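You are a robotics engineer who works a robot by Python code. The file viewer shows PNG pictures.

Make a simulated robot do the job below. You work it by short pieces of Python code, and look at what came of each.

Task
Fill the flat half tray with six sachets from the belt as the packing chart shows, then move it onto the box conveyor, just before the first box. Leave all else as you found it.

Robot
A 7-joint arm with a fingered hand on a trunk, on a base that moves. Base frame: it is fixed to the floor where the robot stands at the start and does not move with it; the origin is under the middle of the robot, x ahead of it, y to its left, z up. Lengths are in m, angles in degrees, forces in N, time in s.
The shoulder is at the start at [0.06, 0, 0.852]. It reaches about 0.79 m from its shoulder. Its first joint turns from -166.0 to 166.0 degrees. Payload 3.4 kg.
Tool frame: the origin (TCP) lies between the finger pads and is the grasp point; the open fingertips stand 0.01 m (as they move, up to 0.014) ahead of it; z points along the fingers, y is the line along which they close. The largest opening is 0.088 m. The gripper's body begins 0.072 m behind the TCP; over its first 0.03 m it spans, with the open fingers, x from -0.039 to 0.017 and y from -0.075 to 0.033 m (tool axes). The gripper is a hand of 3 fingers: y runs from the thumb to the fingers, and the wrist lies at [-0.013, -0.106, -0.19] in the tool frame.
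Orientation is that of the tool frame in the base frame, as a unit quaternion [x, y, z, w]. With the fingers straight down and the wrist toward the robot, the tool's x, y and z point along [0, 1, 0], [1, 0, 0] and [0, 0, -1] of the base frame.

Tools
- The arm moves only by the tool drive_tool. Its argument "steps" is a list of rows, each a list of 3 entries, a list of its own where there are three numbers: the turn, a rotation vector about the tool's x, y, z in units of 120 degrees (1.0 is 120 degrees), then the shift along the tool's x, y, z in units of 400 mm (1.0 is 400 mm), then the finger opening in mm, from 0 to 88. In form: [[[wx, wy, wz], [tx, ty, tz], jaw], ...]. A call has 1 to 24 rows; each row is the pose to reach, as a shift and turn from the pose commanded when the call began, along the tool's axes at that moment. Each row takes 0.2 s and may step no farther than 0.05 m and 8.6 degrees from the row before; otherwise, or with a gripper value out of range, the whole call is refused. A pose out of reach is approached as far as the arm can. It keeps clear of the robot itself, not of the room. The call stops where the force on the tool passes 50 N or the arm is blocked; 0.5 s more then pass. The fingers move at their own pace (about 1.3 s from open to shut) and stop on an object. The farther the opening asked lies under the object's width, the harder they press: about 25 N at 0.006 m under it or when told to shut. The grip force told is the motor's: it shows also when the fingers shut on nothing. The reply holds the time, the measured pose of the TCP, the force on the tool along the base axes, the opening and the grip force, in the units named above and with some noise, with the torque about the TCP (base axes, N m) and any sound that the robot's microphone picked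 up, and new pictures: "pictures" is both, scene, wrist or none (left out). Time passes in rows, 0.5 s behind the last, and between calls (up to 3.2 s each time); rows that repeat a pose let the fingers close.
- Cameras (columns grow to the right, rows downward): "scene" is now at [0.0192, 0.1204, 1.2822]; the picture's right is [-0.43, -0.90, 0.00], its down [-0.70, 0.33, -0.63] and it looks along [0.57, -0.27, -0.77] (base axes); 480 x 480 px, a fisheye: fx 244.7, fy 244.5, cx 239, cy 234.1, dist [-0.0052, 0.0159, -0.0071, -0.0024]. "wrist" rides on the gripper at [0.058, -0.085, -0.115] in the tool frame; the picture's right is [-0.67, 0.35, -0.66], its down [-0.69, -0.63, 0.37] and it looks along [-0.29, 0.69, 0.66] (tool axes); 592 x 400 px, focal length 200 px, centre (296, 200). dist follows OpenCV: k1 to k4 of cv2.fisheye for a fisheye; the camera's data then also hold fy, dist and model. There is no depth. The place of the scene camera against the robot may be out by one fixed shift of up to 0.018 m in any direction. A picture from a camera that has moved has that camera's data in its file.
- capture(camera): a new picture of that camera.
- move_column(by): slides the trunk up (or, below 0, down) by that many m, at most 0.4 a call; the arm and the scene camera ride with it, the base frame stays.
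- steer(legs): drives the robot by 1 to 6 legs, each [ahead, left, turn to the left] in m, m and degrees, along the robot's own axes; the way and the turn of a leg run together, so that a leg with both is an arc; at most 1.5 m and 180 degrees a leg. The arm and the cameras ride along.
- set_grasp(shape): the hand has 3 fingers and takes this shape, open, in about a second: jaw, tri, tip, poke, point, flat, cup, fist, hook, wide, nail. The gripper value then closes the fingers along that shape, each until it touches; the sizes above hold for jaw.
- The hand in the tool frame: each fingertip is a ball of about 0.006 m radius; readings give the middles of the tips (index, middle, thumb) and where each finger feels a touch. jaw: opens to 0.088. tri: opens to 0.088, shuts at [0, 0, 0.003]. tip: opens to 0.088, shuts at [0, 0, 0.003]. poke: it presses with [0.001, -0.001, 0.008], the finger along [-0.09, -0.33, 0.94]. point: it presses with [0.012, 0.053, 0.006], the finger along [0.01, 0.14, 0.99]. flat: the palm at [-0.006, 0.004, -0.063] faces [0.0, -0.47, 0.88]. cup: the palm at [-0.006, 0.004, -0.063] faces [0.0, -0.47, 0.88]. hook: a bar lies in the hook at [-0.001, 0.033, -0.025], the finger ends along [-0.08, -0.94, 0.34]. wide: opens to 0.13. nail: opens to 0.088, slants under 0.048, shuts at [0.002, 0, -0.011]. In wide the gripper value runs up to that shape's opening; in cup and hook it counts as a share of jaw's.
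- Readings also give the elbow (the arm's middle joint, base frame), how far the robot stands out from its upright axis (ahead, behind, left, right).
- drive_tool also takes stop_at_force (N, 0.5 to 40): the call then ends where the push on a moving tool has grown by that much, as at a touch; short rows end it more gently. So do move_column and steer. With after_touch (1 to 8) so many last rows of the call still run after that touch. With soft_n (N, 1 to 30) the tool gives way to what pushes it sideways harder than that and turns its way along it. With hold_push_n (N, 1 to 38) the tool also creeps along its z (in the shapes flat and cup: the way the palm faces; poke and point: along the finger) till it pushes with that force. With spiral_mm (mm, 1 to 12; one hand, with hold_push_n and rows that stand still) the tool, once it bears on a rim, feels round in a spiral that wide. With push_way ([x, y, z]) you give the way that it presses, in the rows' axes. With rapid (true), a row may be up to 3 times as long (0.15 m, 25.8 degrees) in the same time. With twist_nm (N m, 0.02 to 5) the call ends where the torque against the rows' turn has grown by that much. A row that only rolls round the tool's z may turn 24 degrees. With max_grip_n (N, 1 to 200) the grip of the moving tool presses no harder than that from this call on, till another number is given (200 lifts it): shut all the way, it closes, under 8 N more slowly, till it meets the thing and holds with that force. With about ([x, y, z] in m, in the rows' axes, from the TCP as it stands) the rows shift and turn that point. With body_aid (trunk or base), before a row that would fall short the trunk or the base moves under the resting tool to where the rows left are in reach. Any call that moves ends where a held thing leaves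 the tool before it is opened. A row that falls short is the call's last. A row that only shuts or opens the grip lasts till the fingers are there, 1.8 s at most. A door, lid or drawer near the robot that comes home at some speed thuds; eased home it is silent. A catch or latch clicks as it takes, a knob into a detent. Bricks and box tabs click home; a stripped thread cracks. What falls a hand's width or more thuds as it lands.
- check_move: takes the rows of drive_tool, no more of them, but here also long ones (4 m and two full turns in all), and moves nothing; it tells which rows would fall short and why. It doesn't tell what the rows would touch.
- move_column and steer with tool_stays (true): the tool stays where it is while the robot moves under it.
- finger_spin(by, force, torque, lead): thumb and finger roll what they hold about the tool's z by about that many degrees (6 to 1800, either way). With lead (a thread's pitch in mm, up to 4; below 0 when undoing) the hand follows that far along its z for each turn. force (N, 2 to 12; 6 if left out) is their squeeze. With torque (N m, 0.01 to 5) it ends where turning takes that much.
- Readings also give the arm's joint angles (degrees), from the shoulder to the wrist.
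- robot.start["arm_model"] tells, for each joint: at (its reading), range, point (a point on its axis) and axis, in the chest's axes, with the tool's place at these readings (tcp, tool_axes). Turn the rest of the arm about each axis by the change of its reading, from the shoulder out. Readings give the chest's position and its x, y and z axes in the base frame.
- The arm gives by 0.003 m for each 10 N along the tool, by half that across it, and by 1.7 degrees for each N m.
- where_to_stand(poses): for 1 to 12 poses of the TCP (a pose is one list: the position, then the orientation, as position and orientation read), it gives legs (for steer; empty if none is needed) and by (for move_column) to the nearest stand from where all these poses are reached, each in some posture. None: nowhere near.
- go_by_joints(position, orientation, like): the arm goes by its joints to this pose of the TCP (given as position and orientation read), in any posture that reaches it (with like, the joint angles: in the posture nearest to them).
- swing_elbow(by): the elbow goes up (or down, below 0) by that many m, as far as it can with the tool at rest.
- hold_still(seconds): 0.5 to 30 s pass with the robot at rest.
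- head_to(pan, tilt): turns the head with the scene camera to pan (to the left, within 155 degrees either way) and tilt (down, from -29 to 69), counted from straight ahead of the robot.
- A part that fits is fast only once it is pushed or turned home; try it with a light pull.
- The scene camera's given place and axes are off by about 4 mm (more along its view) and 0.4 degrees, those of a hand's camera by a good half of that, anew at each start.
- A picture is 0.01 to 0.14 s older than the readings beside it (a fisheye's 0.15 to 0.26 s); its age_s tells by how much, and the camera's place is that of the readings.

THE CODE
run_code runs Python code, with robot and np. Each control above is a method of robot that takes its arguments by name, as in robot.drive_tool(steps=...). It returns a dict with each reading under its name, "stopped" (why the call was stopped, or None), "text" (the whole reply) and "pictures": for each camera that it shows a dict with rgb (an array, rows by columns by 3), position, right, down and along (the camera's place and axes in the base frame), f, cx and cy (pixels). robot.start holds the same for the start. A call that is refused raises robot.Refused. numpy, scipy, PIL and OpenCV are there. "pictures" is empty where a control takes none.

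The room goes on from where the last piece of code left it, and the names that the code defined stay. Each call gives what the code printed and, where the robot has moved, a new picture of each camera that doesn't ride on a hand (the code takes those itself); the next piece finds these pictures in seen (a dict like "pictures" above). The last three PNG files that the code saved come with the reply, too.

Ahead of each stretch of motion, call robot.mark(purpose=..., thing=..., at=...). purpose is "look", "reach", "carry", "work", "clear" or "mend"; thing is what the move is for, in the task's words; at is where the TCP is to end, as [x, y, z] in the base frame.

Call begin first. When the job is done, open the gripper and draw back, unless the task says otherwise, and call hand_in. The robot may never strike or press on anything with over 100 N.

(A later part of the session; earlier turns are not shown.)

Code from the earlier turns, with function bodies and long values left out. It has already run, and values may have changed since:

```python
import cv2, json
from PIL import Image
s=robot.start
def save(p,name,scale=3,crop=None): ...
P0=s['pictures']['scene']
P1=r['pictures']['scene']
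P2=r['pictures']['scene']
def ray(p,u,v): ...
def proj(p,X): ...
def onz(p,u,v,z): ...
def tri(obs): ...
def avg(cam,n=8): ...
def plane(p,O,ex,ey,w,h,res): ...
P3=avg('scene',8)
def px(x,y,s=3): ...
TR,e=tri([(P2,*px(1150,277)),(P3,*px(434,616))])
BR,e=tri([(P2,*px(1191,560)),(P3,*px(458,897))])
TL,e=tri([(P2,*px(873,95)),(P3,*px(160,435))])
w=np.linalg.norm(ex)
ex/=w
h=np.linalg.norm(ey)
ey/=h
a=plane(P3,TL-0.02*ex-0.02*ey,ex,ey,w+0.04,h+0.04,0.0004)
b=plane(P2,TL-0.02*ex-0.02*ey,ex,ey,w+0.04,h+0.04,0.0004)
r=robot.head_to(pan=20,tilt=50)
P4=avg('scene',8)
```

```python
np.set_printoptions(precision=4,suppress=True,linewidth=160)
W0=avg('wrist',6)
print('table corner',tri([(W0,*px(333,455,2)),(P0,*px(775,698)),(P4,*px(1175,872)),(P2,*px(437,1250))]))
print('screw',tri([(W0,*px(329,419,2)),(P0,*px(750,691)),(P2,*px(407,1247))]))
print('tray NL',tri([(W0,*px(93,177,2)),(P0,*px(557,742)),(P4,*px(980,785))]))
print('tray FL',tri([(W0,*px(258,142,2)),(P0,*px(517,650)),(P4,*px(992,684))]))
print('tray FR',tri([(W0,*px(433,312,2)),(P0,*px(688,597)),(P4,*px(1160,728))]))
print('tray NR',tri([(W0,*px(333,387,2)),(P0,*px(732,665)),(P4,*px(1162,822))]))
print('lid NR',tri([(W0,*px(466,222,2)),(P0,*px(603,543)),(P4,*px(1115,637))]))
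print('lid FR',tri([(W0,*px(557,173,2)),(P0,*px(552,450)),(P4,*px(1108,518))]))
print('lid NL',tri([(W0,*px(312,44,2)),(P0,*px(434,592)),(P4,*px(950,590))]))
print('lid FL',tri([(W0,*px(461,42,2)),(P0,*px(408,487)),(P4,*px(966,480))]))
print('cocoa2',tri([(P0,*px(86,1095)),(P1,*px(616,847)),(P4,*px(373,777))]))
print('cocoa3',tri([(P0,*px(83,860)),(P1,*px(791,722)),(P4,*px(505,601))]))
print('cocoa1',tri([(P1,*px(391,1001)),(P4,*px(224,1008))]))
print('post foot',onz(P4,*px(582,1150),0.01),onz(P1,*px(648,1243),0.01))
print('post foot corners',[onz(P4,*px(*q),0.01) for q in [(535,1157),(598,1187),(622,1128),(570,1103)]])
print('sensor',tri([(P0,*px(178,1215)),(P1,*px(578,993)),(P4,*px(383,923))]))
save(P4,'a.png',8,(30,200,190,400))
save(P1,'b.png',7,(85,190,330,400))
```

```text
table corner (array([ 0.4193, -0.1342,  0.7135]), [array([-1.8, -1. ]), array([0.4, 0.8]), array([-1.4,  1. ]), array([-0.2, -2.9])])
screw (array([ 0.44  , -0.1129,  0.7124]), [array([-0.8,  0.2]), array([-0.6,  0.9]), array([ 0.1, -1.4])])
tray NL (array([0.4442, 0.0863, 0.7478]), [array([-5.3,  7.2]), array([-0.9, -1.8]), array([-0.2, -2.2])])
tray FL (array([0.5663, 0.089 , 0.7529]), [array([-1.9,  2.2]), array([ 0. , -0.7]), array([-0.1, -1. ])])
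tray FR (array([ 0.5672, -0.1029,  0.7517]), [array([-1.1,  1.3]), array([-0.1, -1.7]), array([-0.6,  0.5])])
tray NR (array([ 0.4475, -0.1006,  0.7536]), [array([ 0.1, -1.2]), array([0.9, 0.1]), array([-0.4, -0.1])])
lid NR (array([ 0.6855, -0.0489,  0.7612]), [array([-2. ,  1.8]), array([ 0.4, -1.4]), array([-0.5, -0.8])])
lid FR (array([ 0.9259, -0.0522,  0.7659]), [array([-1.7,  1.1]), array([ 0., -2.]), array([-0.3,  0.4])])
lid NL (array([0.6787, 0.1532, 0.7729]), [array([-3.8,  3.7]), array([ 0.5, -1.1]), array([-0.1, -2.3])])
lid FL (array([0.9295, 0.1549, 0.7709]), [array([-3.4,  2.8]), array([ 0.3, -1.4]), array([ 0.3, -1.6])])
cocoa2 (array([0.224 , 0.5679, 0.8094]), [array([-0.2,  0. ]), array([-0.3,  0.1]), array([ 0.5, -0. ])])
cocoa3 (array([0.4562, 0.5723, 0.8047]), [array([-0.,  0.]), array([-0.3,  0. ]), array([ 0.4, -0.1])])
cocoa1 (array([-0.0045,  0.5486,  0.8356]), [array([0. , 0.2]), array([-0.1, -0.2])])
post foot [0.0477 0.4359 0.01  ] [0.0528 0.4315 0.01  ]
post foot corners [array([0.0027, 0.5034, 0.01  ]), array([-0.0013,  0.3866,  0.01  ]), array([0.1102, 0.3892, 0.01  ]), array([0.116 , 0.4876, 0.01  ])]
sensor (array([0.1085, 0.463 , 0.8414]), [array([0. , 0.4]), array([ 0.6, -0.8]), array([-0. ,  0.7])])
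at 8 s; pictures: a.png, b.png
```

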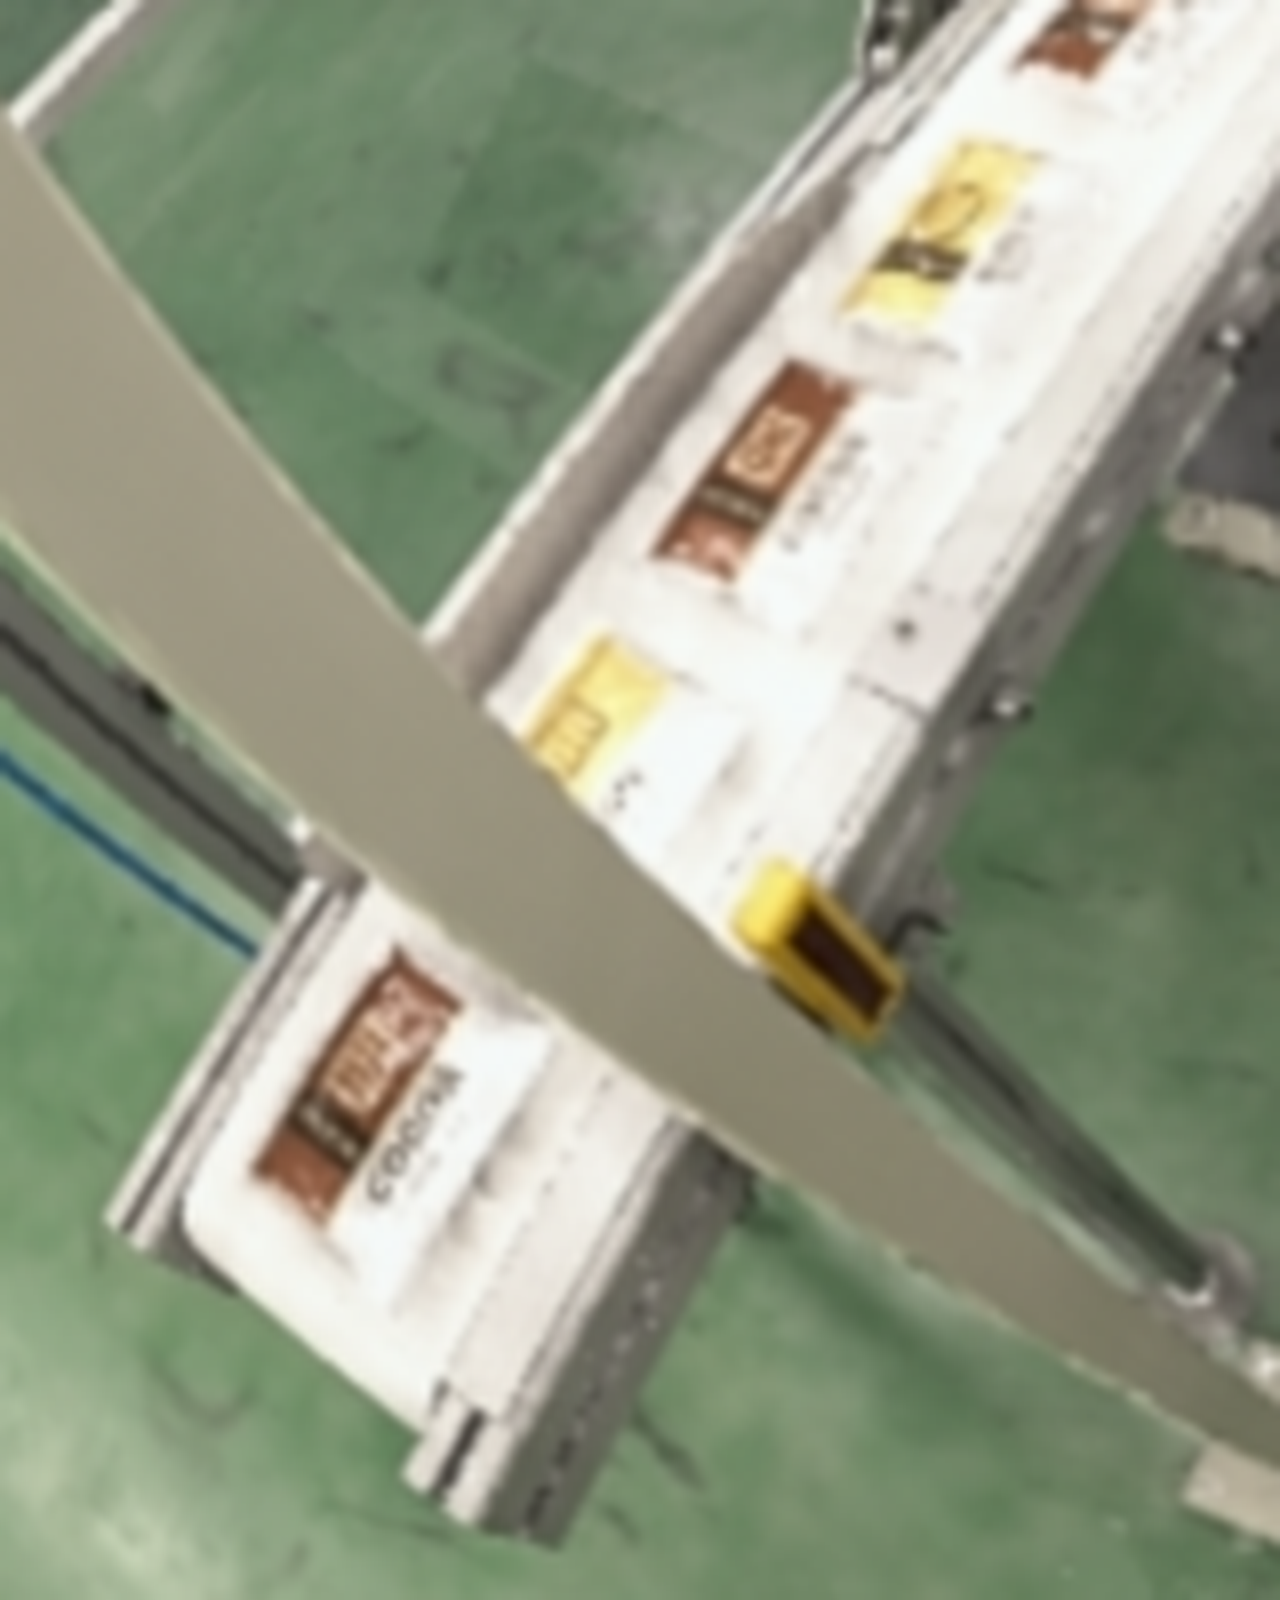

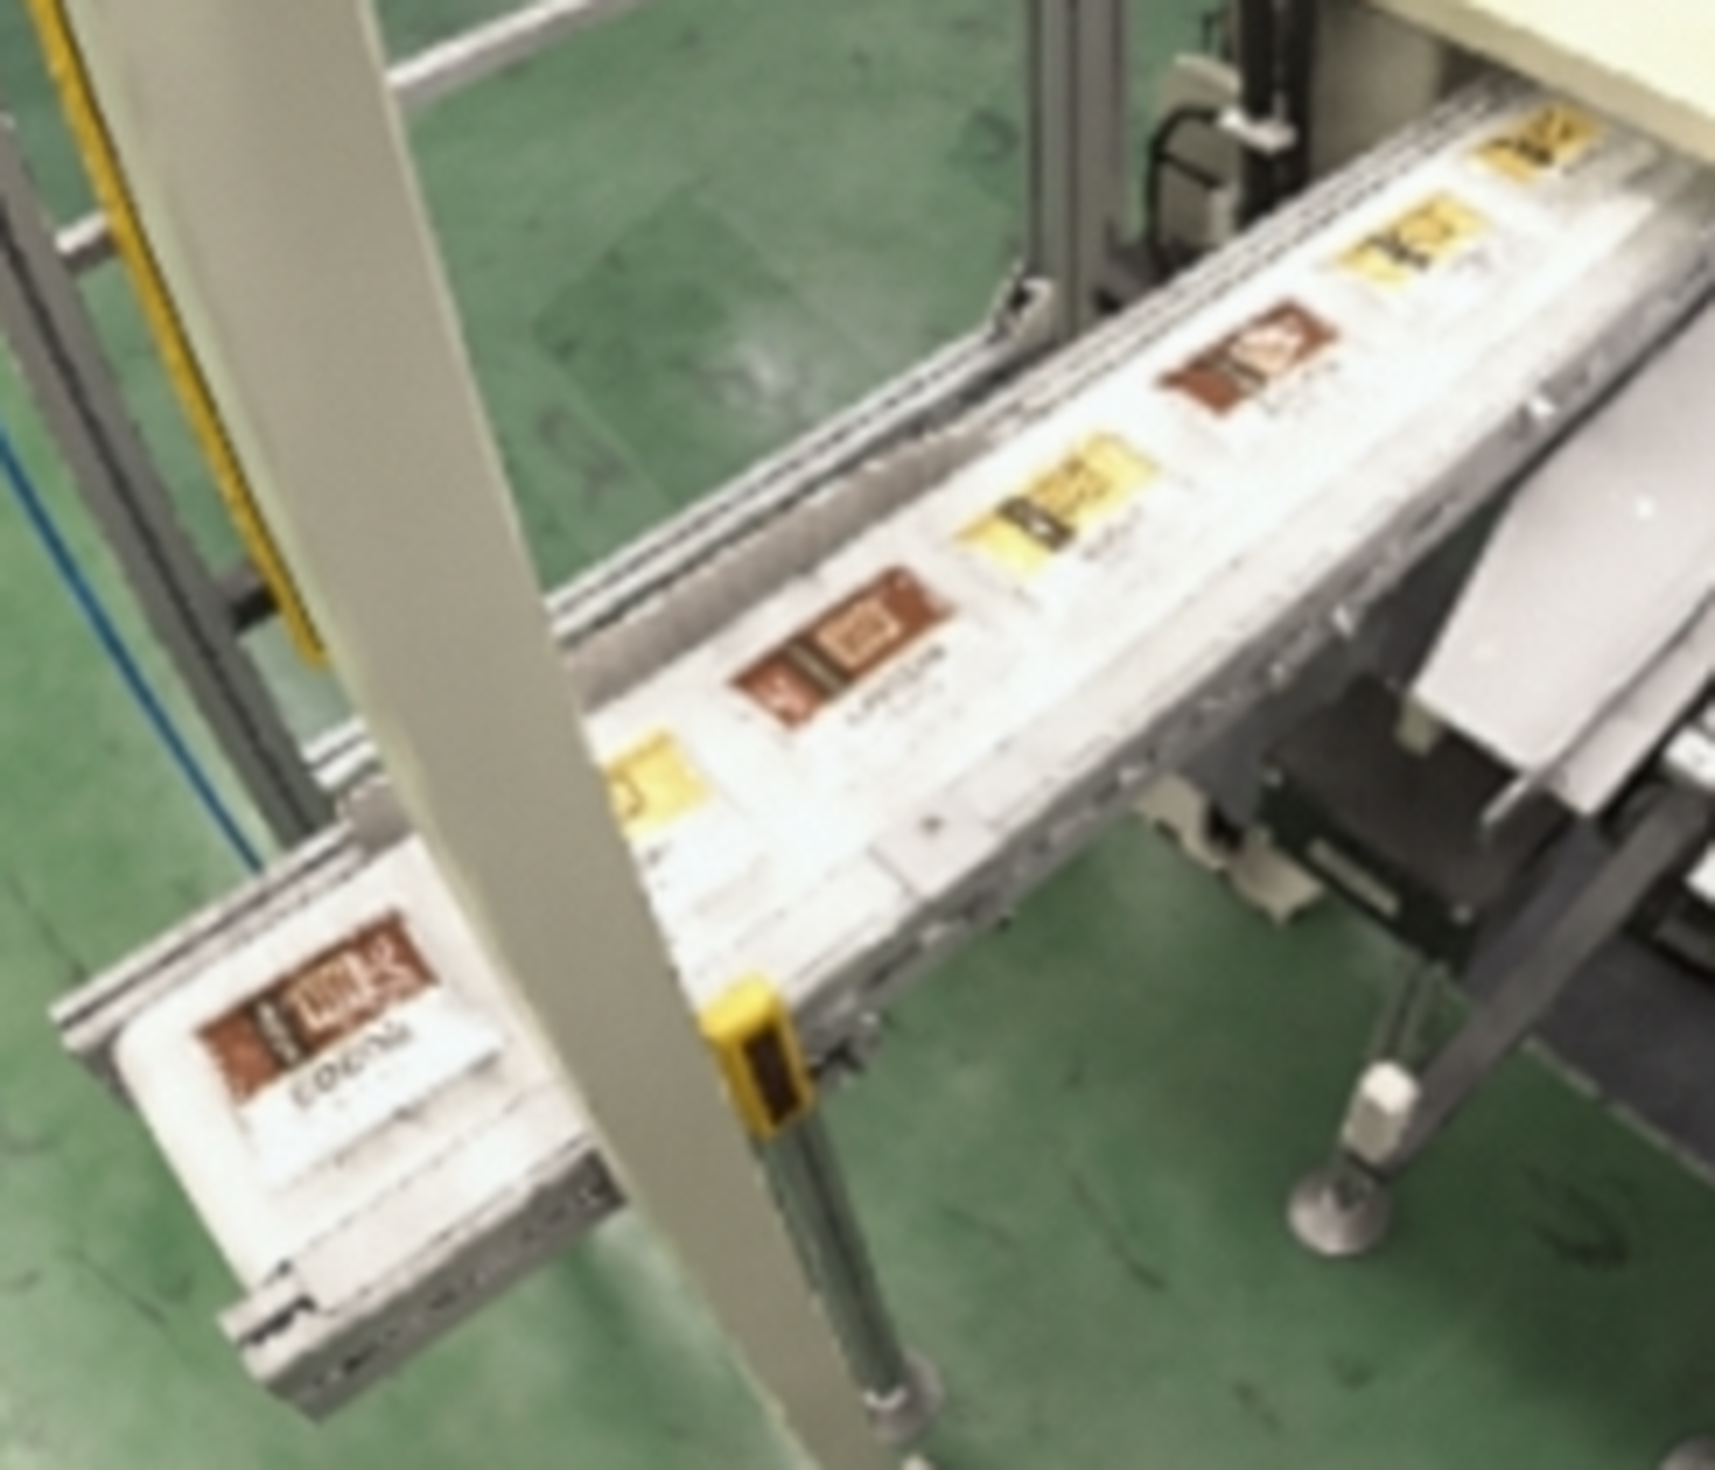

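```python
def top(p,z,x0,x1,y0,y1,res=0.001,grid=0.05,gam=1.0,lab=True):
    # picture: up = +x, left = +y
    im=plane(p,[x1,y1,z],[0,-1,0],[-1,0,0],y1-y0,x1-x0,res)
    if gam!=1.0: im=(255*(im/255.)**gam).astype(np.uint8)
    im=np.ascontiguousarray(im)
    if grid:
        for x in np.arange(np.ceil(x0/grid)*grid,x1,grid):
            v=int(round((x1-x)/res)); cv2.line(im,(0,v),(12,v),(255,0,0),1); cv2.putText(im,'%.2f'%x,(14,v+4),0,0.4,(255,0,0),1)
            for y in np.arange(np.ceil(y0/grid)*grid,y1,grid):
                u=int(round((y1-y)/res)); cv2.drawMarker(im,(u,v),(0,90,255),cv2.MARKER_CROSS,5,1)
        for y in np.arange(np.ceil(y0/grid)*grid,y1,grid):
            u=int(round((y1-y)/res)); cv2.line(im,(u,0),(u,12),(255,0,0),1); cv2.putText(im,'%.2f'%y,(u-15,25),0,0.4,(255,0,0),1)
    return im
a=np.hstack([top(q,0.805,-0.15,0.85,0.38,0.72,0.0007,gam=3) for q in (P0,P1,P4)])
Image.fromarray(a).save('a.png')
Image.fromarray(top(P4,0.715,0.25,1.15,-0.3,0.6,0.0007)).save('b.png')
```

```text
at 8 s; pictures: a.png, b.png
```

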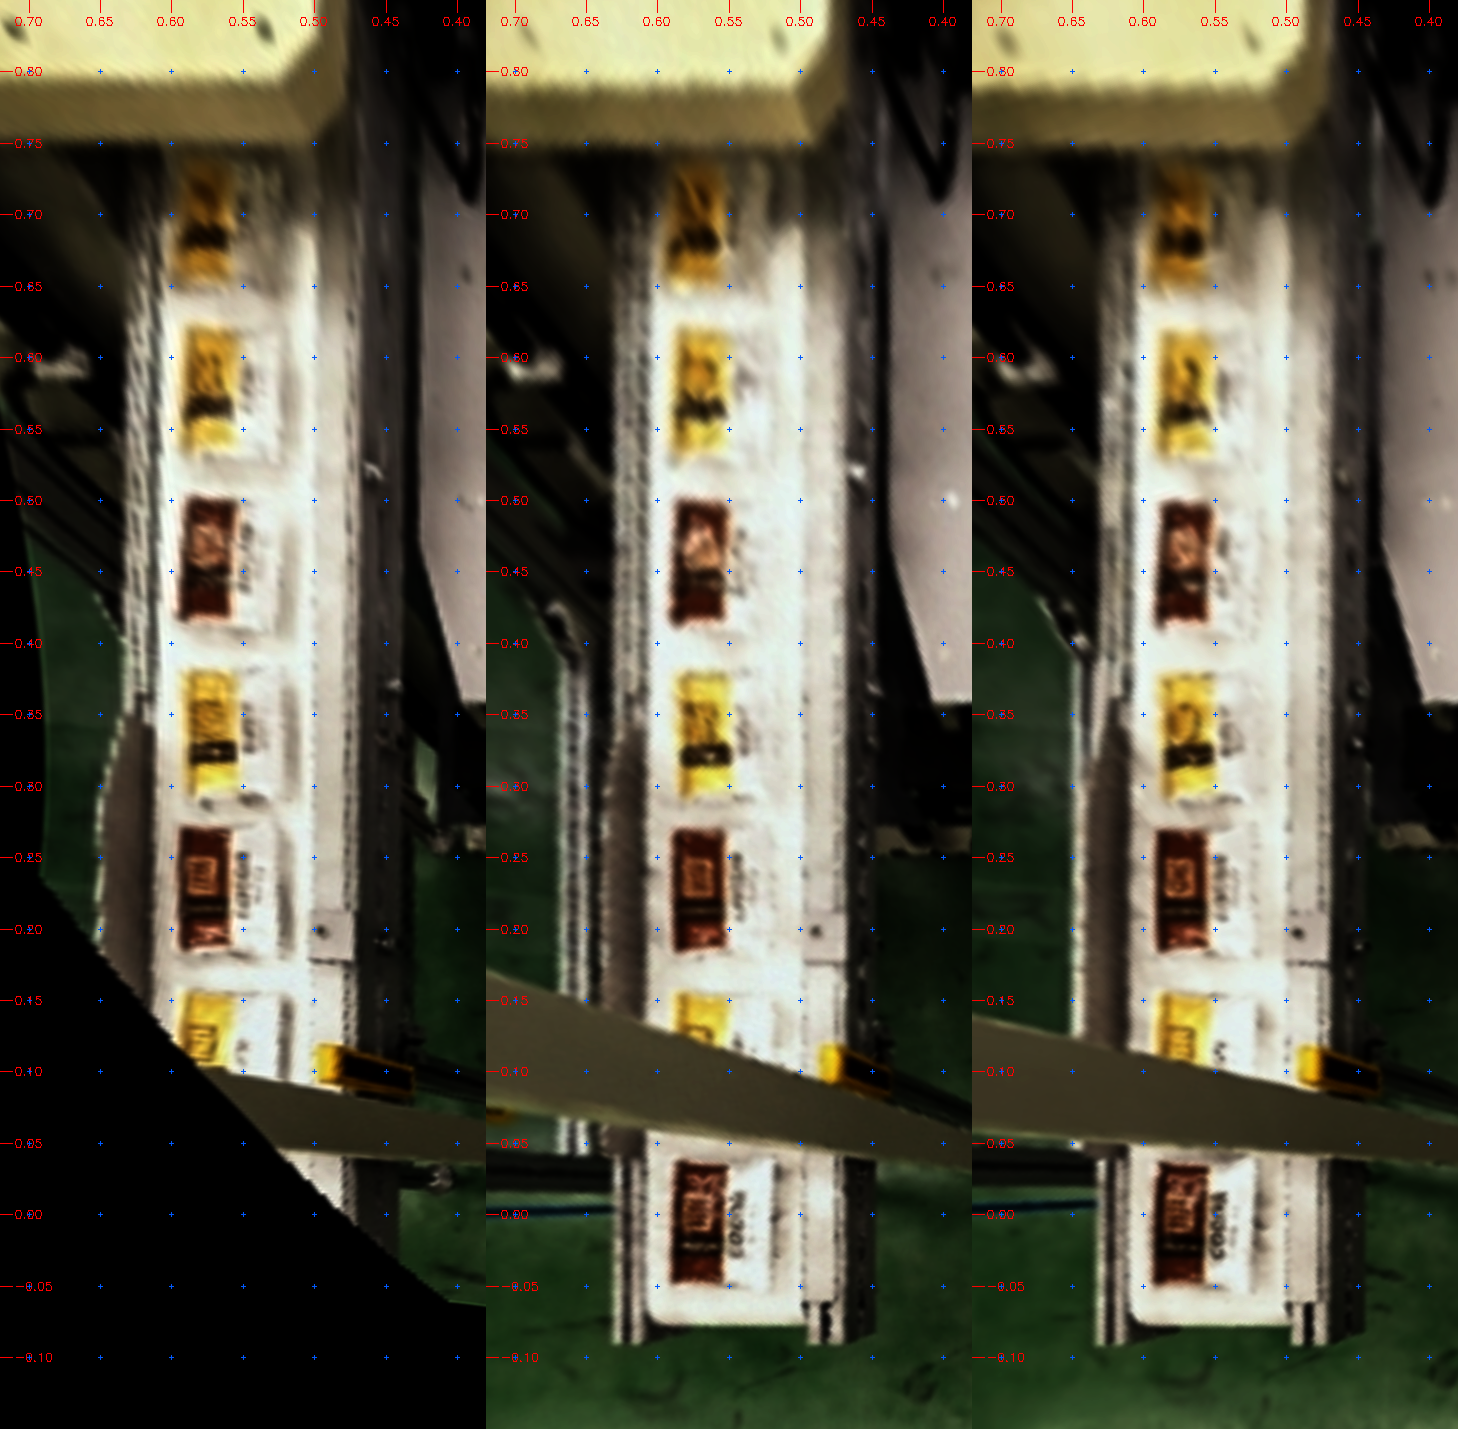

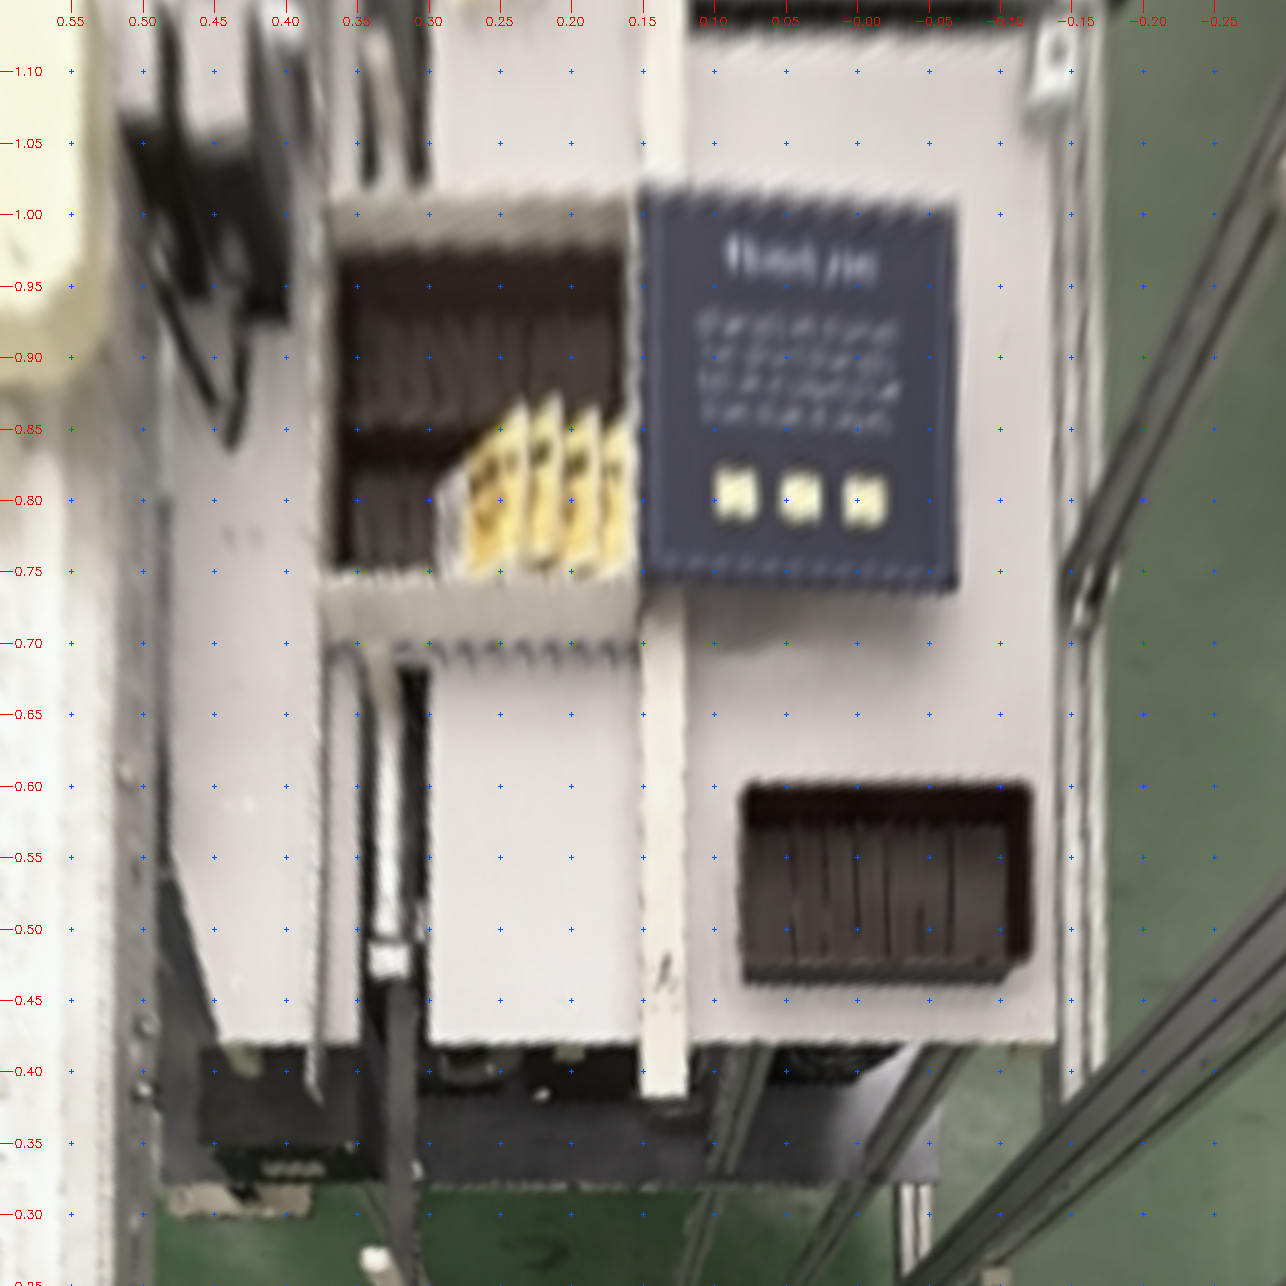

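```python
def az(p,u,v):
    d=ray(p,*px(u,v)); return p['position'][:2],d[:2]/np.linalg.norm(d[:2])
def isect(obs):
    A=np.zeros((2,2)); b=np.zeros(2)
    for p,u,v in obs:
        o,d=az(p,u,v); M=np.eye(2)-np.outer(d,d); A+=M; b+=M@o
    return np.linalg.solve(A,b)
for nm,p,pts in [('P1 right edge',P1,[(338,100),(385,450),(430,630),(490,835),(555,1000)]),('P1 left edge',P1,[(210,200),(290,560),(420,900),(520,1075)]),
                 ('P4 upper edge',P4,[(5,495),(110,660),(250,835),(372,965),(500,1080)]),('P4 lower edge',P4,[(5,695),(110,820),(230,925),(350,1015),(500,1115)]),
                 ('P0 upper',P0,[(110,1245),(250,1257),(400,1255)]),('P0 lower',P0,[(170,1310),(300,1305),(450,1282)])]:
    print(nm,p['position'][:2],[round(float(np.degrees(np.arctan2(*az(p,*q)[1][::-1]))),1) for q in pts])
print('post +x edge',isect([(P1,490,835),(P4,250,835),(P0,250,1257)]))
print('post -x edge',isect([(P1,420,900),(P4,230,925),(P0,300,1305)]))
print('fence post foot',onz(P4,*px(1040,1052),0),onz(P0,*px(805,905),0))
print('fence clip',tri([(P0,*px(925,560)),(P4,*px(1368,840)),(W0,*px(562,531,2))]))
print('fence clip hi',tri([(P0,*px(1012,127)),(P2,*px(465,652))]))
print('curtain top',tri([(P2,*px(862,140)),(P3,*px(92,510))]))
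print('curtain bracket',tri([(P2,*px(930,247)),(P3,*px(115,635))]))
for nm,q in dict(l1=(685,943),l2=(875,1002),l3=(957,1023),beltleg=(540,1080)).items(): print(nm,onz(P4,*px(*q),0.01))
print('pusher lug',tri([(P0,*px(350,1013)),(P1,*px(850,1035)),(P4,*px(655,878))]))
print('shelf corner',tri([(W0,*px(350,500,2)),(P4,*px(1098,945)),(P1,*px(1230,1225))]))
print('black box',tri([(P0,*px(232,965)),(P1,*px(803,905)),(P4,*px(572,775))]))
print('rail end',tri([(P0,*px(508,832)),(P1,*px(1092,1062)),(P4,*px(894,829))]))
print('cover corner',tri([(P0,*px(165,598)),(P1,*px(993,625)),(P4,*px(678,448))]))
print('trunk corner',tri([(P0,*px(558,1080)),(P1,*px(893,1236)),(P4,*px(778,1052))]))
Image.fromarray(np.hstack([top(P1,0.0,-0.4,0.9,-0.4,0.8,0.0015,0.1),top(P4,0.0,-0.4,0.9,-0.4,0.8,0.0015,0.1)])).save('a.png')
```

```text
P1 right edge [0.0096 0.229 ] [71.6, 71.7, 71.5, 71.8, 71.3]
P1 left edge [0.0096 0.229 ] [81.2, 81.4, 82.4, 82.4]
P4 upper edge [0.0232 0.1889] [77.1, 77.1, 77.2, 78.0, 79.6]
P4 lower edge [0.0232 0.1889] [85.7, 86.3, 86.1, 85.9, 87.0]
P0 upper [0.0192 0.1204] [79.7, 79.5, 79.4]
P0 lower [0.0192 0.1204] [86.1, 86.2, 86.0]
post +x edge [0.0787 0.4378]
post -x edge [0.0434 0.483 ]
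fence post foot [ 0.4588 -0.2767  0.    ] [ 0.4537 -0.2674  0.    ]
fence clip (array([ 0.429 , -0.2969,  0.8366]), [array([-0.6, -0.3]), array([-0.4, -1. ]), array([-0. ,  3.5])])
fence clip hi (array([ 0.4098, -0.2831,  1.2503]), [array([0.2, 0.2]), array([-0.3, -0.1])])
curtain top (array([ 0.098 , -0.2479,  1.5257]), [array([0.6, 0.8]), array([-0.4, -1. ])])
curtain bracket (array([ 0.0694, -0.2478,  1.4664]), [array([0.4, 0.5]), array([-0.3, -0.6])])
l1 [0.4704 0.4148 0.01  ]
l2 [0.471  0.0528 0.01  ]
l3 [ 0.4727 -0.1041  0.01  ]
beltleg [0.1323 0.5525 0.01  ]
pusher lug (array([0.2504, 0.324 , 0.7595]), [array([-0. , -0.3]), array([-0.2,  0.1]), array([0. , 0.1])])
shelf corner (array([ 0.4769, -0.1847,  0.4363]), [array([-0.5,  0.9]), array([ 1.3, -0.5]), array([-1.1, -0.6])])
black box (array([0.3442, 0.4503, 0.7188]), [array([0.4, 1.2]), array([-0.1,  0.1]), array([ 0.6, -1.2])])
rail end (array([0.3462, 0.1533, 0.7776]), [array([-0.2, -0.5]), array([-0.6, -0.1]), array([0.6, 0.5])])
cover corner (array([0.8764, 0.5425, 0.7549]), [array([-1.4,  4.2]), array([ 0.2, -2. ]), array([ 3.6, -0.7])])
trunk corner (array([0.1614, 0.1907, 0.7017]), [array([ 0.1, -0.6]), array([ 0.4, -0.1]), array([-0.8,  0.6])])
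at 8 s; pictures: a.png
```

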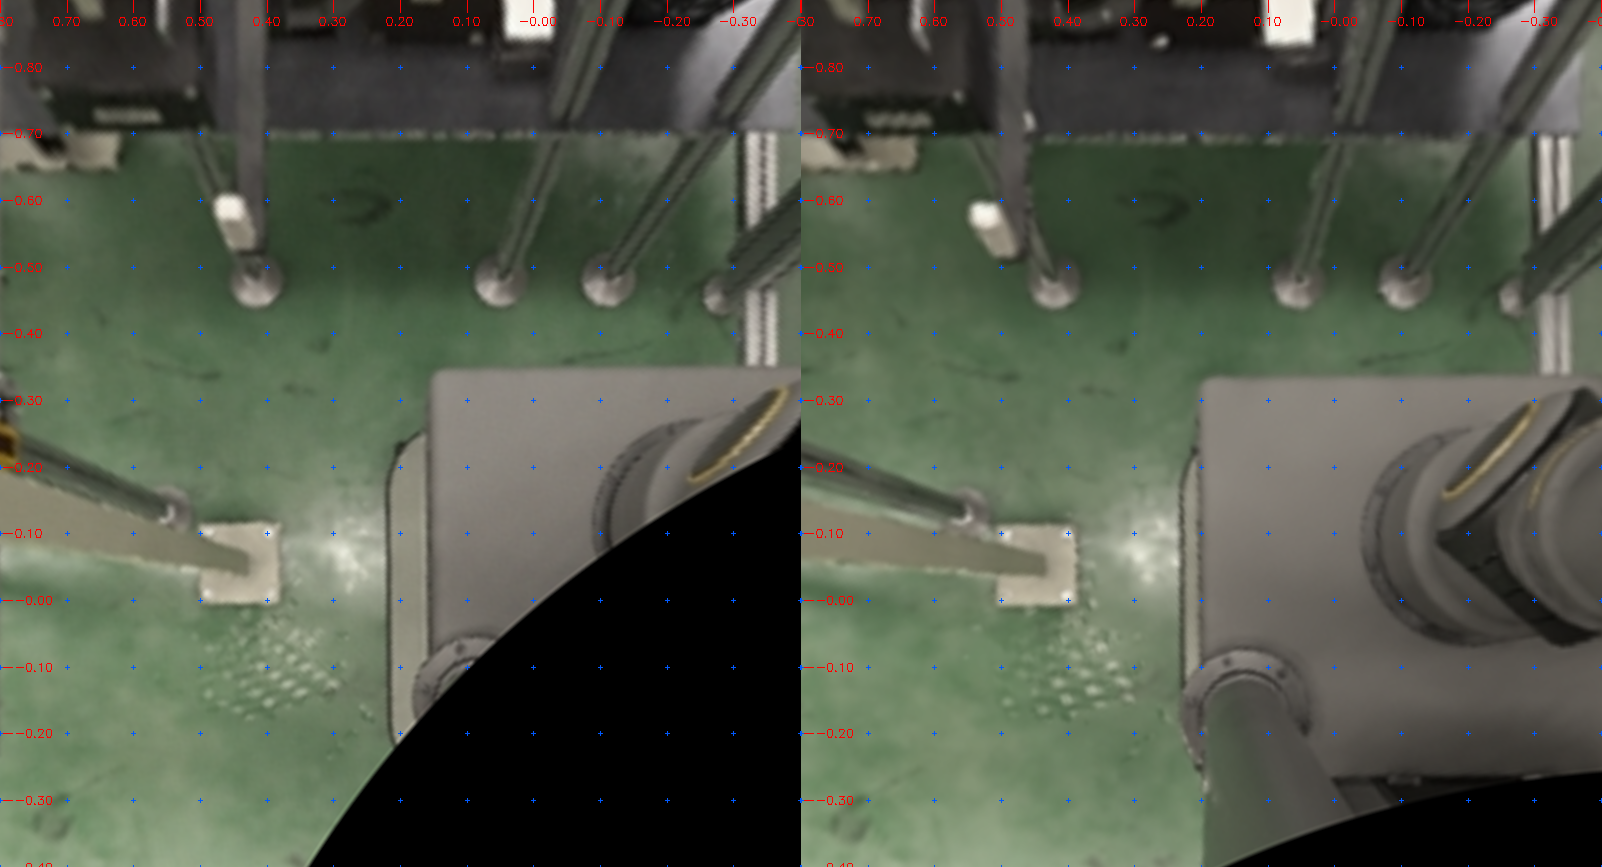

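```python
from scipy.spatial.transform import Rotation as Rot, Slerp
from scipy.optimize import least_squares
AM=s['arm_model']; Q0=np.array(AM['at']); QR=np.array(AM['range']); JP=np.array(AM['point']); JA=np.array(AM['axis']); JA=JA/np.linalg.norm(JA,axis=1,keepdims=True)
T0p=np.array(AM['tcp']); T0R=Rot.from_matrix(np.array(AM['tool_axes']).T).as_matrix()
def rod(a,t):
    K=np.array([[0,-a[2],a[1]],[a[2],0,-a[0]],[-a[1],a[0],0]]); return np.eye(3)+np.sin(t)*K+(1-np.cos(t))*K@K
def fk(q,ch=(0,0,0.852,0)):
    R=rod([0,0,1],np.radians(ch[3])); t=np.array(ch[:3],float); pts=[]
    for i in range(7):
        pts.append(R@JP[i]+t)
        Ri=rod(JA[i],np.radians(q[i]-Q0[i])); t=t+R@(JP[i]-Ri@JP[i]); R=R@Ri
    return R@T0p+t,R@T0R,np.array(pts)
print(np.round(fk(Q0)[2],3))
def Rz(a): return rod([0,0,1],np.radians(a))
def Rx(a): return rod([1,0,0],np.radians(a))
def Ry(a): return rod([0,1,0],np.radians(a))
RD=np.array([[0,1,0],[1,0,0],[0,0,-1.]]).T
def ori(yaw,tilt=0): # yaw of tool y about z; tilt: hand leans to +y
    return Rx(-tilt)@Rz(yaw)@RD
def swivel(pts):
    S,E,W=pts[1],pts[3],pts[5]; n=(W-S)/np.linalg.norm(W-S); up=np.array([0,0,1.])-n*n[2]; up/=np.linalg.norm(up); rt=np.cross(n,up)
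    e=E-S; return np.degrees(np.arctan2(e@rt,e@up))   # + = elbow to the right
def ik(p,R,ch,q0,sw=None,wq=0.0005):
    def f(q):
        a,B,pts=fk(q,ch)
        r=list((a-p)*100)+list(Rot.from_matrix(B@R.T).as_rotvec()*20)+list((q-q0)*wq)
        if sw is not None: r.append((swivel(pts)-sw)*0.01)
        return r
    o=least_squares(f,np.clip(q0,QR[:,0]+.1,QR[:,1]-.1),bounds=(QR[:,0],QR[:,1]),max_nfev=80)
    a,B,pts=fk(o.x,ch)
    return o.x,np.linalg.norm(a-p),np.degrees(np.linalg.norm(Rot.from_matrix(B@R.T).as_rotvec())),pts
def show(nm,p,R,ch,sw=0,seeds=None):
    out=[]
    azm=-np.degrees(np.arctan2(p[1]-ch[1],p[0]-ch[0]-0.06))+ch[3]
    for q5,q6,q7 in seeds or [(0,60,0),(0,60,120),(0,60,-120),(90,-60,0),(-90,-60,0),(90,60,0),(-90,60,0)]:
        q,e,ea,pts=ik(np.array(p),R,ch,np.array([azm,30,0,70,q5,q6,q7.__float__()]),sw,0.0001)
        if e<0.002 and ea<1 and not any(np.abs(q-o).max()<8 for o in out):
            out.append(q); print(nm,np.round(q),'elbow',np.round(pts[3],2),'wrist',np.round(pts[5],3),'sw %.0f'%swivel(pts))
    if not out: print(nm,'none')
for ch in [(0.14,0.07,0.90,0)]:
    print(ch)
    for x in [-0.005,0.113,0.228,0.337]: show('pick180 %.2f'%x,[x,0.57,0.80],ori(180),ch)
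    for x in [0.228,0.337,0.457,0.577]: show('pick0 %.2f'%x,[x,0.57,0.80],ori(0),ch)
    for y in [-0.1,0.01]:
        show('place0 %.2f'%y,[0.506,y,0.76],ori(0,50),ch)
        show('place180 %.2f'%y,[0.506,y,0.76],ori(180,50),ch)
```

```text
[[ 0.06  -0.     0.699]
 [ 0.06  -0.     0.852]
 [ 0.053  0.006  0.93 ]
 [ 0.06  -0.003  1.115]
 [ 0.127 -0.074  1.154]
 [ 0.273 -0.226  1.164]
 [ 0.315 -0.226  1.108]]
(0.14, 0.07, 0.9, 0)
pick180 -0.01 [-101.   48.   -0.   60.   39.   70.  -92.] elbow [0.16 0.28 1.05] wrist [0.101 0.583 0.99 ] sw 0
pick180 -0.01 [-73.  61.  60.  60. 164. -65. 112.] elbow [0.24 0.3  1.01] wrist [0.101 0.583 0.99 ] sw 51
pick180 -0.01 [-101.   48.   -0.   60. -141.  -70.   88.] elbow [0.16 0.28 1.05] wrist [0.101 0.583 0.99 ] sw -0
pick180 0.11 [ -88.   45.   -0.   64.   38.   76. -103.] elbow [0.21 0.28 1.06] wrist [0.219 0.583 0.99 ] sw 0
pick180 0.11 [-57.  61.  64.  64. 164. -71. 102.] elbow [0.3  0.28 1.01] wrist [0.219 0.583 0.99 ] sw 53
pick180 0.11 [ -88.   45.   -0.   64. -142.  -76.   77.] elbow [0.21 0.28 1.06] wrist [0.219 0.583 0.99 ] sw -0
pick180 0.23 [ -75.   50.   -0.   56.   36.   86. -111.] elbow [0.26 0.28 1.04] wrist [0.334 0.583 0.99 ] sw 0
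pick180 0.23 [-48.  64.  62.  56. 164. -82.  91.] elbow [0.34 0.27 1.  ] wrist [0.334 0.583 0.99 ] sw 54
pick180 0.23 [ -75.   50.   -0.   56. -144.  -86.   69.] elbow [0.26 0.28 1.04] wrist [0.334 0.583 0.99 ] sw -0
pick180 0.34 [ -65.   70.   -0.   20.   34.  105. -111.] elbow [0.31 0.3  0.96] wrist [0.443 0.583 0.99 ] sw 0
pick180 0.34 [ -56.   74.   55.   20.  164. -103.   77.] elbow [0.32 0.3  0.95] wrist [0.443 0.583 0.99 ] sw 53
pick180 0.34 [ -65.   70.   -0.   20. -145. -105.   69.] elbow [0.31 0.3  0.96] wrist [0.443 0.583 0.99 ] sw -0
pick0 0.23 [-99.  40.  -0.  73. -37.  77. 111.] elbow [0.17 0.26 1.08] wrist [0.122 0.557 0.99 ] sw -0
pick0 0.23 [-136.   59.  -67.   73. -164.  -72.  -98.] elbow [0.06 0.25 1.02] wrist [0.122 0.557 0.99 ] sw -53
pick0 0.23 [-99.  40.  -0.  72. 143. -77. -69.] elbow [0.17 0.26 1.08] wrist [0.122 0.557 0.99 ] sw 0
pick0 0.34 [-86.  39.  -0.  75. -40.  69. 102.] elbow [0.21 0.26 1.08] wrist [0.231 0.557 0.99 ] sw -0
pick0 0.34 [-124.   58.  -66.   75. -164.  -63. -108.] elbow [0.1  0.28 1.03] wrist [0.231 0.557 0.99 ] sw -51
pick0 0.34 [-86.  39.  -0.  75. 140. -69. -78.] elbow [0.21 0.26 1.08] wrist [0.231 0.557 0.99 ] sw 0
pick0 0.46 [-73.  44.  -0.  65. -40.  64.  89.] elbow [0.26 0.27 1.06] wrist [0.351 0.557 0.99 ] sw -0
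pick0 0.46 [-73.  44.  -0.  65. 140. -64. -91.] elbow [0.26 0.27 1.06] wrist [0.351 0.557 0.99 ] sw 0
pick0 0.58 [-61.  61.  -0.  36. -35.  67.  70.] elbow [0.32 0.28 0.99] wrist [0.471 0.557 0.99 ] sw -0
pick0 0.58 [ -61.   62.   -0.   36.  145.  -67. -110.] elbow [0.32 0.28 0.99] wrist [0.471 0.557 0.99 ] sw 0
place0 -0.10 none
place180 -0.10 [-50.  69. -71. 103.  11.  78. 172.] elbow [0.38 0.24 0.98] wrist [0.612 0.053 0.873] sw -62
place180 -0.10 [   2.   37.   -0.  103.  -39.   89. -145.] elbow [0.38 0.06 1.09] wrist [0.612 0.054 0.872] sw 0
place180 -0.10 [  2.  37.  -0. 103. 141. -89.  35.] elbow [0.38 0.06 1.09] wrist [0.612 0.054 0.872] sw 0
place180 -0.10 [ -51.   74.  -74.  103. -164.  -79.  -12.] elbow [0.38 0.25 0.96] wrist [0.612 0.054 0.872] sw -68
place0 0.01 none
place180 0.01 [-66.  79. -77. 100.  24.  94. 172.] elbow [0.34 0.29 0.94] wrist [0.612 0.163 0.873] sw -74
place180 0.01 [ -13.   39.   -0.  100.  -28.   96. -138.] elbow [0.39 0.11 1.08] wrist [0.612 0.164 0.872] sw 0
place180 0.01 [-13.  39.  -0. 100. 152. -96.  42.] elbow [0.39 0.11 1.08] wrist [0.612 0.164 0.872] sw 0
place180 0.01 [ -63.   70.  -70.  100. -164.  -91.   -0.] elbow [0.34 0.28 0.98] wrist [0.612 0.164 0.872] sw -62
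at 8 s; pictures: none, as the robot has not moved
```

```python
from scipy.interpolate import PchipInterpolator
def boxd(P,lo,hi):
    d=np.maximum(np.maximum(np.array(lo)-P,P-np.array(hi)),0); return np.linalg.norm(d,axis=-1)
OBS={'post':([0.034,0.420,0],[0.080,0.467,2]),'postbox':([0.03,0.38,1.15],[0.09,0.43,1.27]),'sensor':([0.085,0.45,0.7],[0.125,0.48,0.85]),
     'cover':([0.655,0.45,0.82],[0.95,0.75,0.89]),'coverblock':([0.60,0.63,0.6],[0.9,0.8,0.96]),'belt':([-0.09,0.47,0.7],[2,0.635,0.797]),'guide':([0.04,0.607,0.79],[0.36,0.625,0.83]),
     'table':([0.42,-0.14,0.6],[2,0.48,0.716]),'rail':([0.375,0.12,0.7],[2,0.155,0.74]),'box':([0.68,-0.055,0.7],[0.94,0.37,0.80]),
     'fpost':([0.42,-0.33,0],[0.52,-0.245,2]),'fence':([0.05,-0.35,0],[2,-0.275,2]),'curtain':([0.04,-0.3,0.6],[0.12,-0.235,1.6]),'lug':([0.23,0.305,0.68],[0.28,0.345,0.77])}
def spheres(q,ch):
    p,R,J=fk(q,ch); S=[]
    for t in np.linspace(0,1,5): S.append((J[1]+(J[3]-J[1])*t,0.06,'upper'))
    S.append((J[3],0.075,'elbow'))
    for t in np.linspace(0,1,7): S.append((J[4]+(J[5]-J[4])*t,0.047,'fore'))
    S.append((J[5],0.058,'wrist')); S.append((J[6],0.045,'flange'))
    S.append((p+R@[-0.011,-0.04,-0.10],0.04,'hand')); S.append((p+R@[-0.005,0.0,-0.075],0.03,'palm'))
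    S.append((p+R@[0.058,-0.085,-0.115],0.025,'cam'))
    return S
def clear(q,ch):
    S=spheres(q,ch); C=np.array([a[0] for a in S]); r=np.array([a[1] for a in S]); out={}
    for k,(lo,hi) in OBS.items():
        d=boxd(C,lo,hi)-r; i=d.argmin(); out[k]=(d[i],S[i][2])
    return out
def mkpath(wps,vmax=0.045,wmax=8.2,ramp=3,smooth=0.0,endslow=True,nmin=2):
    W=np.array(wps,float)
    def cost(a,b):
        ang=np.degrees(Rot.from_matrix(ori(a[3],a[4]).T@ori(b[3],b[4])).magnitude())
        return max(np.linalg.norm(a[:3]-b[:3])/vmax,ang/wmax)
    seg=[max(np.linalg.norm(a[:3]-b[:3])/vmax,np.hypot(a[3]-b[3],a[4]-b[4])/wmax,1e-3) for a,b in zip(W[:-1],W[1:])]
    u=np.r_[0,np.cumsum(seg)]
    D=PchipInterpolator(u,W)(np.linspace(0,u[-1],300)) if len(W)>2 else np.linspace(W[0],W[1],300)
    c=np.r_[0,np.cumsum([max(cost(a,b),1e-7) for a,b in zip(D[:-1],D[1:])])]
    n=nmin
    while True:
        i=np.arange(n); v=np.minimum(1,np.minimum((i+1)/ramp,(n-i)/ramp if endslow else 1))
        if v.sum()>=c[-1]: break
        n+=1
    t=np.cumsum(v)/v.sum()*c[-1]
    return np.stack([np.interp(t,c,D[:,k]) for k in range(W.shape[1])],1)
def sim(path,ch,q,sw=None,verbose=True):
    worst={}; qs=[]; bad=0
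    for w in path:
        q,e,ea,pts=ik(w[:3],ori(w[3],w[4]),ch,q,sw,0.002); qs.append(q)
        if e>0.002 or ea>1: bad+=1
        for k,v in clear(q,ch).items():
            if k not in worst or v[0]<worst[k][0]: worst[k]=v
    qs=np.array(qs)
    if verbose:
        print(' rows',len(path),'bad',bad,'qend',np.round(q),'qmin',np.round(qs.min(0)),'qmax',np.round(qs.max(0)),'maxstep',np.round(np.abs(np.diff(qs,axis=0)).max(0)) if len(qs)>1 else '')
        print('  near:',{k:(round(float(v[0]),3),v[1]) for k,v in worst.items() if v[0]<0.06})
    return q
sd=[(0,60,0),(0,60,120),(0,60,-120)]
for ch in [(0.14,0.07,0.92,0),(0.15,0.08,0.92,0)]:
    print(ch)
    for x in [0.337,0.577]:
        for z in (0.80,0.87): show('pick0 %.2f %.2f'%(x,z),[x,0.573,z],ori(0),ch,seeds=sd)
    for y in [-0.1,-0.05]: show('place180 %.2f'%y,[0.506,y,0.76],ori(180,52),ch,seeds=sd[2:])
for ch in [(0.07,0.08,0.92,0),(0.05,0.08,0.92,0)]:
    print(ch)
    for x in [0.113,0.228]:
        for z in (0.80,0.87): show('pick180 %.2f %.2f'%(x,z),[x,0.573,z],ori(180),ch,seeds=sd[2:])
    for y in [-0.035,-0.01]: show('place0 %.2f'%y,[0.506,y,0.76],ori(0,52),ch,seeds=sd)
    show('place180',[0.506,0.01,0.76],ori(180,52),ch,seeds=sd[2:])
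```

```text
(0.14, 0.07, 0.92, 0)
pick0 0.34 0.80 [-86.  41.  -0.  75. -41.  68. 104.] elbow [0.21 0.27 1.09] wrist [0.231 0.56  0.99 ] sw -0
pick0 0.34 0.80 [-123.   59.  -64.   75. -164.  -62. -107.] elbow [0.1  0.28 1.04] wrist [0.231 0.56  0.99 ] sw -51
pick0 0.34 0.87 [-86.  37.  -0.  69. -38.  76.  97.] elbow [0.21 0.25 1.11] wrist [0.231 0.56  1.06 ] sw -0
pick0 0.34 0.87 [-123.   55.  -69.   69. -164.  -70. -111.] elbow [0.11 0.27 1.06] wrist [0.231 0.56  1.06 ] sw -53
pick0 0.58 0.80 [-61.  63.  -0.  36. -35.  65.  72.] elbow [0.32 0.29 1.01] wrist [0.471 0.56  0.99 ] sw -0
pick0 0.58 0.87 [-62.  68.  -6.  14. -26.  79.  61.] elbow [0.32 0.29 0.98] wrist [0.47  0.558 1.059] sw 0
place180 -0.10 [   2.   41.   -0.  102.  -40.   88. -142.] elbow [0.4  0.06 1.09] wrist [0.612 0.057 0.867] sw 0
place180 -0.05 [  -5.   41.   -0.  101.  -35.   90. -139.] elbow [0.4  0.09 1.09] wrist [0.612 0.107 0.867] sw 0
(0.15, 0.08, 0.92, 0)
pick0 0.34 0.80 [-88.  39.  -0.  79. -41.  67. 106.] elbow [0.22 0.27 1.1 ] wrist [0.231 0.56  0.99 ] sw -0
pick0 0.34 0.80 [-126.   58.  -65.   79. -164.  -61. -106.] elbow [0.1  0.28 1.05] wrist [0.231 0.56  0.99 ] sw -51
pick0 0.34 0.87 [-88.  34.  -0.  73. -38.  75.  98.] elbow [0.22 0.25 1.12] wrist [0.231 0.56  1.06 ] sw -0
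pick0 0.34 0.87 [-127.   54.  -71.   73. -164.  -70. -111.] elbow [0.11 0.27 1.06] wrist [0.231 0.56  1.06 ] sw -53
pick0 0.58 0.80 [-62.  57.  -0.  47. -37.  62.  75.] elbow [0.32 0.29 1.03] wrist [0.471 0.56  0.99 ] sw -0
pick0 0.58 0.87 [-62.  56.  -0.  36. -34.  71.  68.] elbow [0.32 0.29 1.04] wrist [0.471 0.56  1.06 ] sw -0
place180 -0.10 [   3.   40.   -0.  105.  -42.   86. -142.] elbow [0.4  0.07 1.1 ] wrist [0.612 0.057 0.867] sw 0
place180 -0.05 [  -4.   40.   -0.  104.  -36.   89. -138.] elbow [0.4  0.09 1.1 ] wrist [0.612 0.107 0.867] sw 0
(0.07, 0.08, 0.92, 0)
pick180 0.11 0.80 [ -80.   47.   -0.   65.   37.   78. -111.] elbow [0.17 0.29 1.07] wrist [0.219 0.586 0.99 ] sw 0
pick180 0.11 0.87 [ -80.   43.   -0.   59.   36.   87. -105.] elbow [0.17 0.28 1.09] wrist [0.219 0.586 1.06 ] sw 0
pick180 0.23 0.80 [ -68.   57.   -0.   48.   34.   91. -116.] elbow [0.22 0.3  1.04] wrist [0.334 0.586 0.99 ] sw 0
pick180 0.23 0.87 [ -68.   55.   -0.   38.   35.  101. -109.] elbow [0.22 0.3  1.04] wrist [0.334 0.586 1.06 ] sw 0
place0 -0.04 [  -6.   18.   -0.  138. -113.   48.   90.] elbow [0.24 0.09 1.16] wrist [0.4   0.107 0.887] sw 0
place0 -0.01 [ -11.   19.   -0.  137. -107.   50.   88.] elbow [0.24 0.1  1.16] wrist [0.4   0.132 0.887] sw 0
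place180 [ -10.   54.   -0.   76.  -32.  102. -142.] elbow [0.36 0.12 1.04] wrist [0.612 0.167 0.867] sw -0
(0.05, 0.08, 0.92, 0)
pick180 0.11 0.80 [ -78.   48.   -0.   64.   37.   80. -112.] elbow [0.16 0.29 1.07] wrist [0.219 0.586 0.99 ] sw 0
pick180 0.11 0.87 [ -78.   44.   -0.   57.   36.   89. -106.] elbow [0.15 0.28 1.08] wrist [0.219 0.586 1.06 ] sw 0
pick180 0.23 0.80 [ -66.   60.   -0.   42.   34.   94. -116.] elbow [0.21 0.3  1.02] wrist [0.334 0.586 0.99 ] sw 0
pick180 0.23 0.87 [ -66.   60.   -0.   29.   35.  105. -109.] elbow [0.21 0.3  1.02] wrist [0.334 0.586 1.06 ] sw 0
place0 -0.04 [  -5.   21.   -0.  133. -112.   47.   87.] elbow [0.23 0.09 1.15] wrist [0.4   0.107 0.887] sw 0
place0 -0.01 [ -10.   21.   -0.  133. -107.   49.   86.] elbow [0.23 0.1  1.15] wrist [0.4   0.132 0.887] sw 0
place180 [ -10.   59.   -0.   68.  -32.  105. -145.] elbow [0.35 0.12 1.03] wrist [0.612 0.167 0.867] sw -0
at 8 s; pictures: none, as the robot has not moved
```

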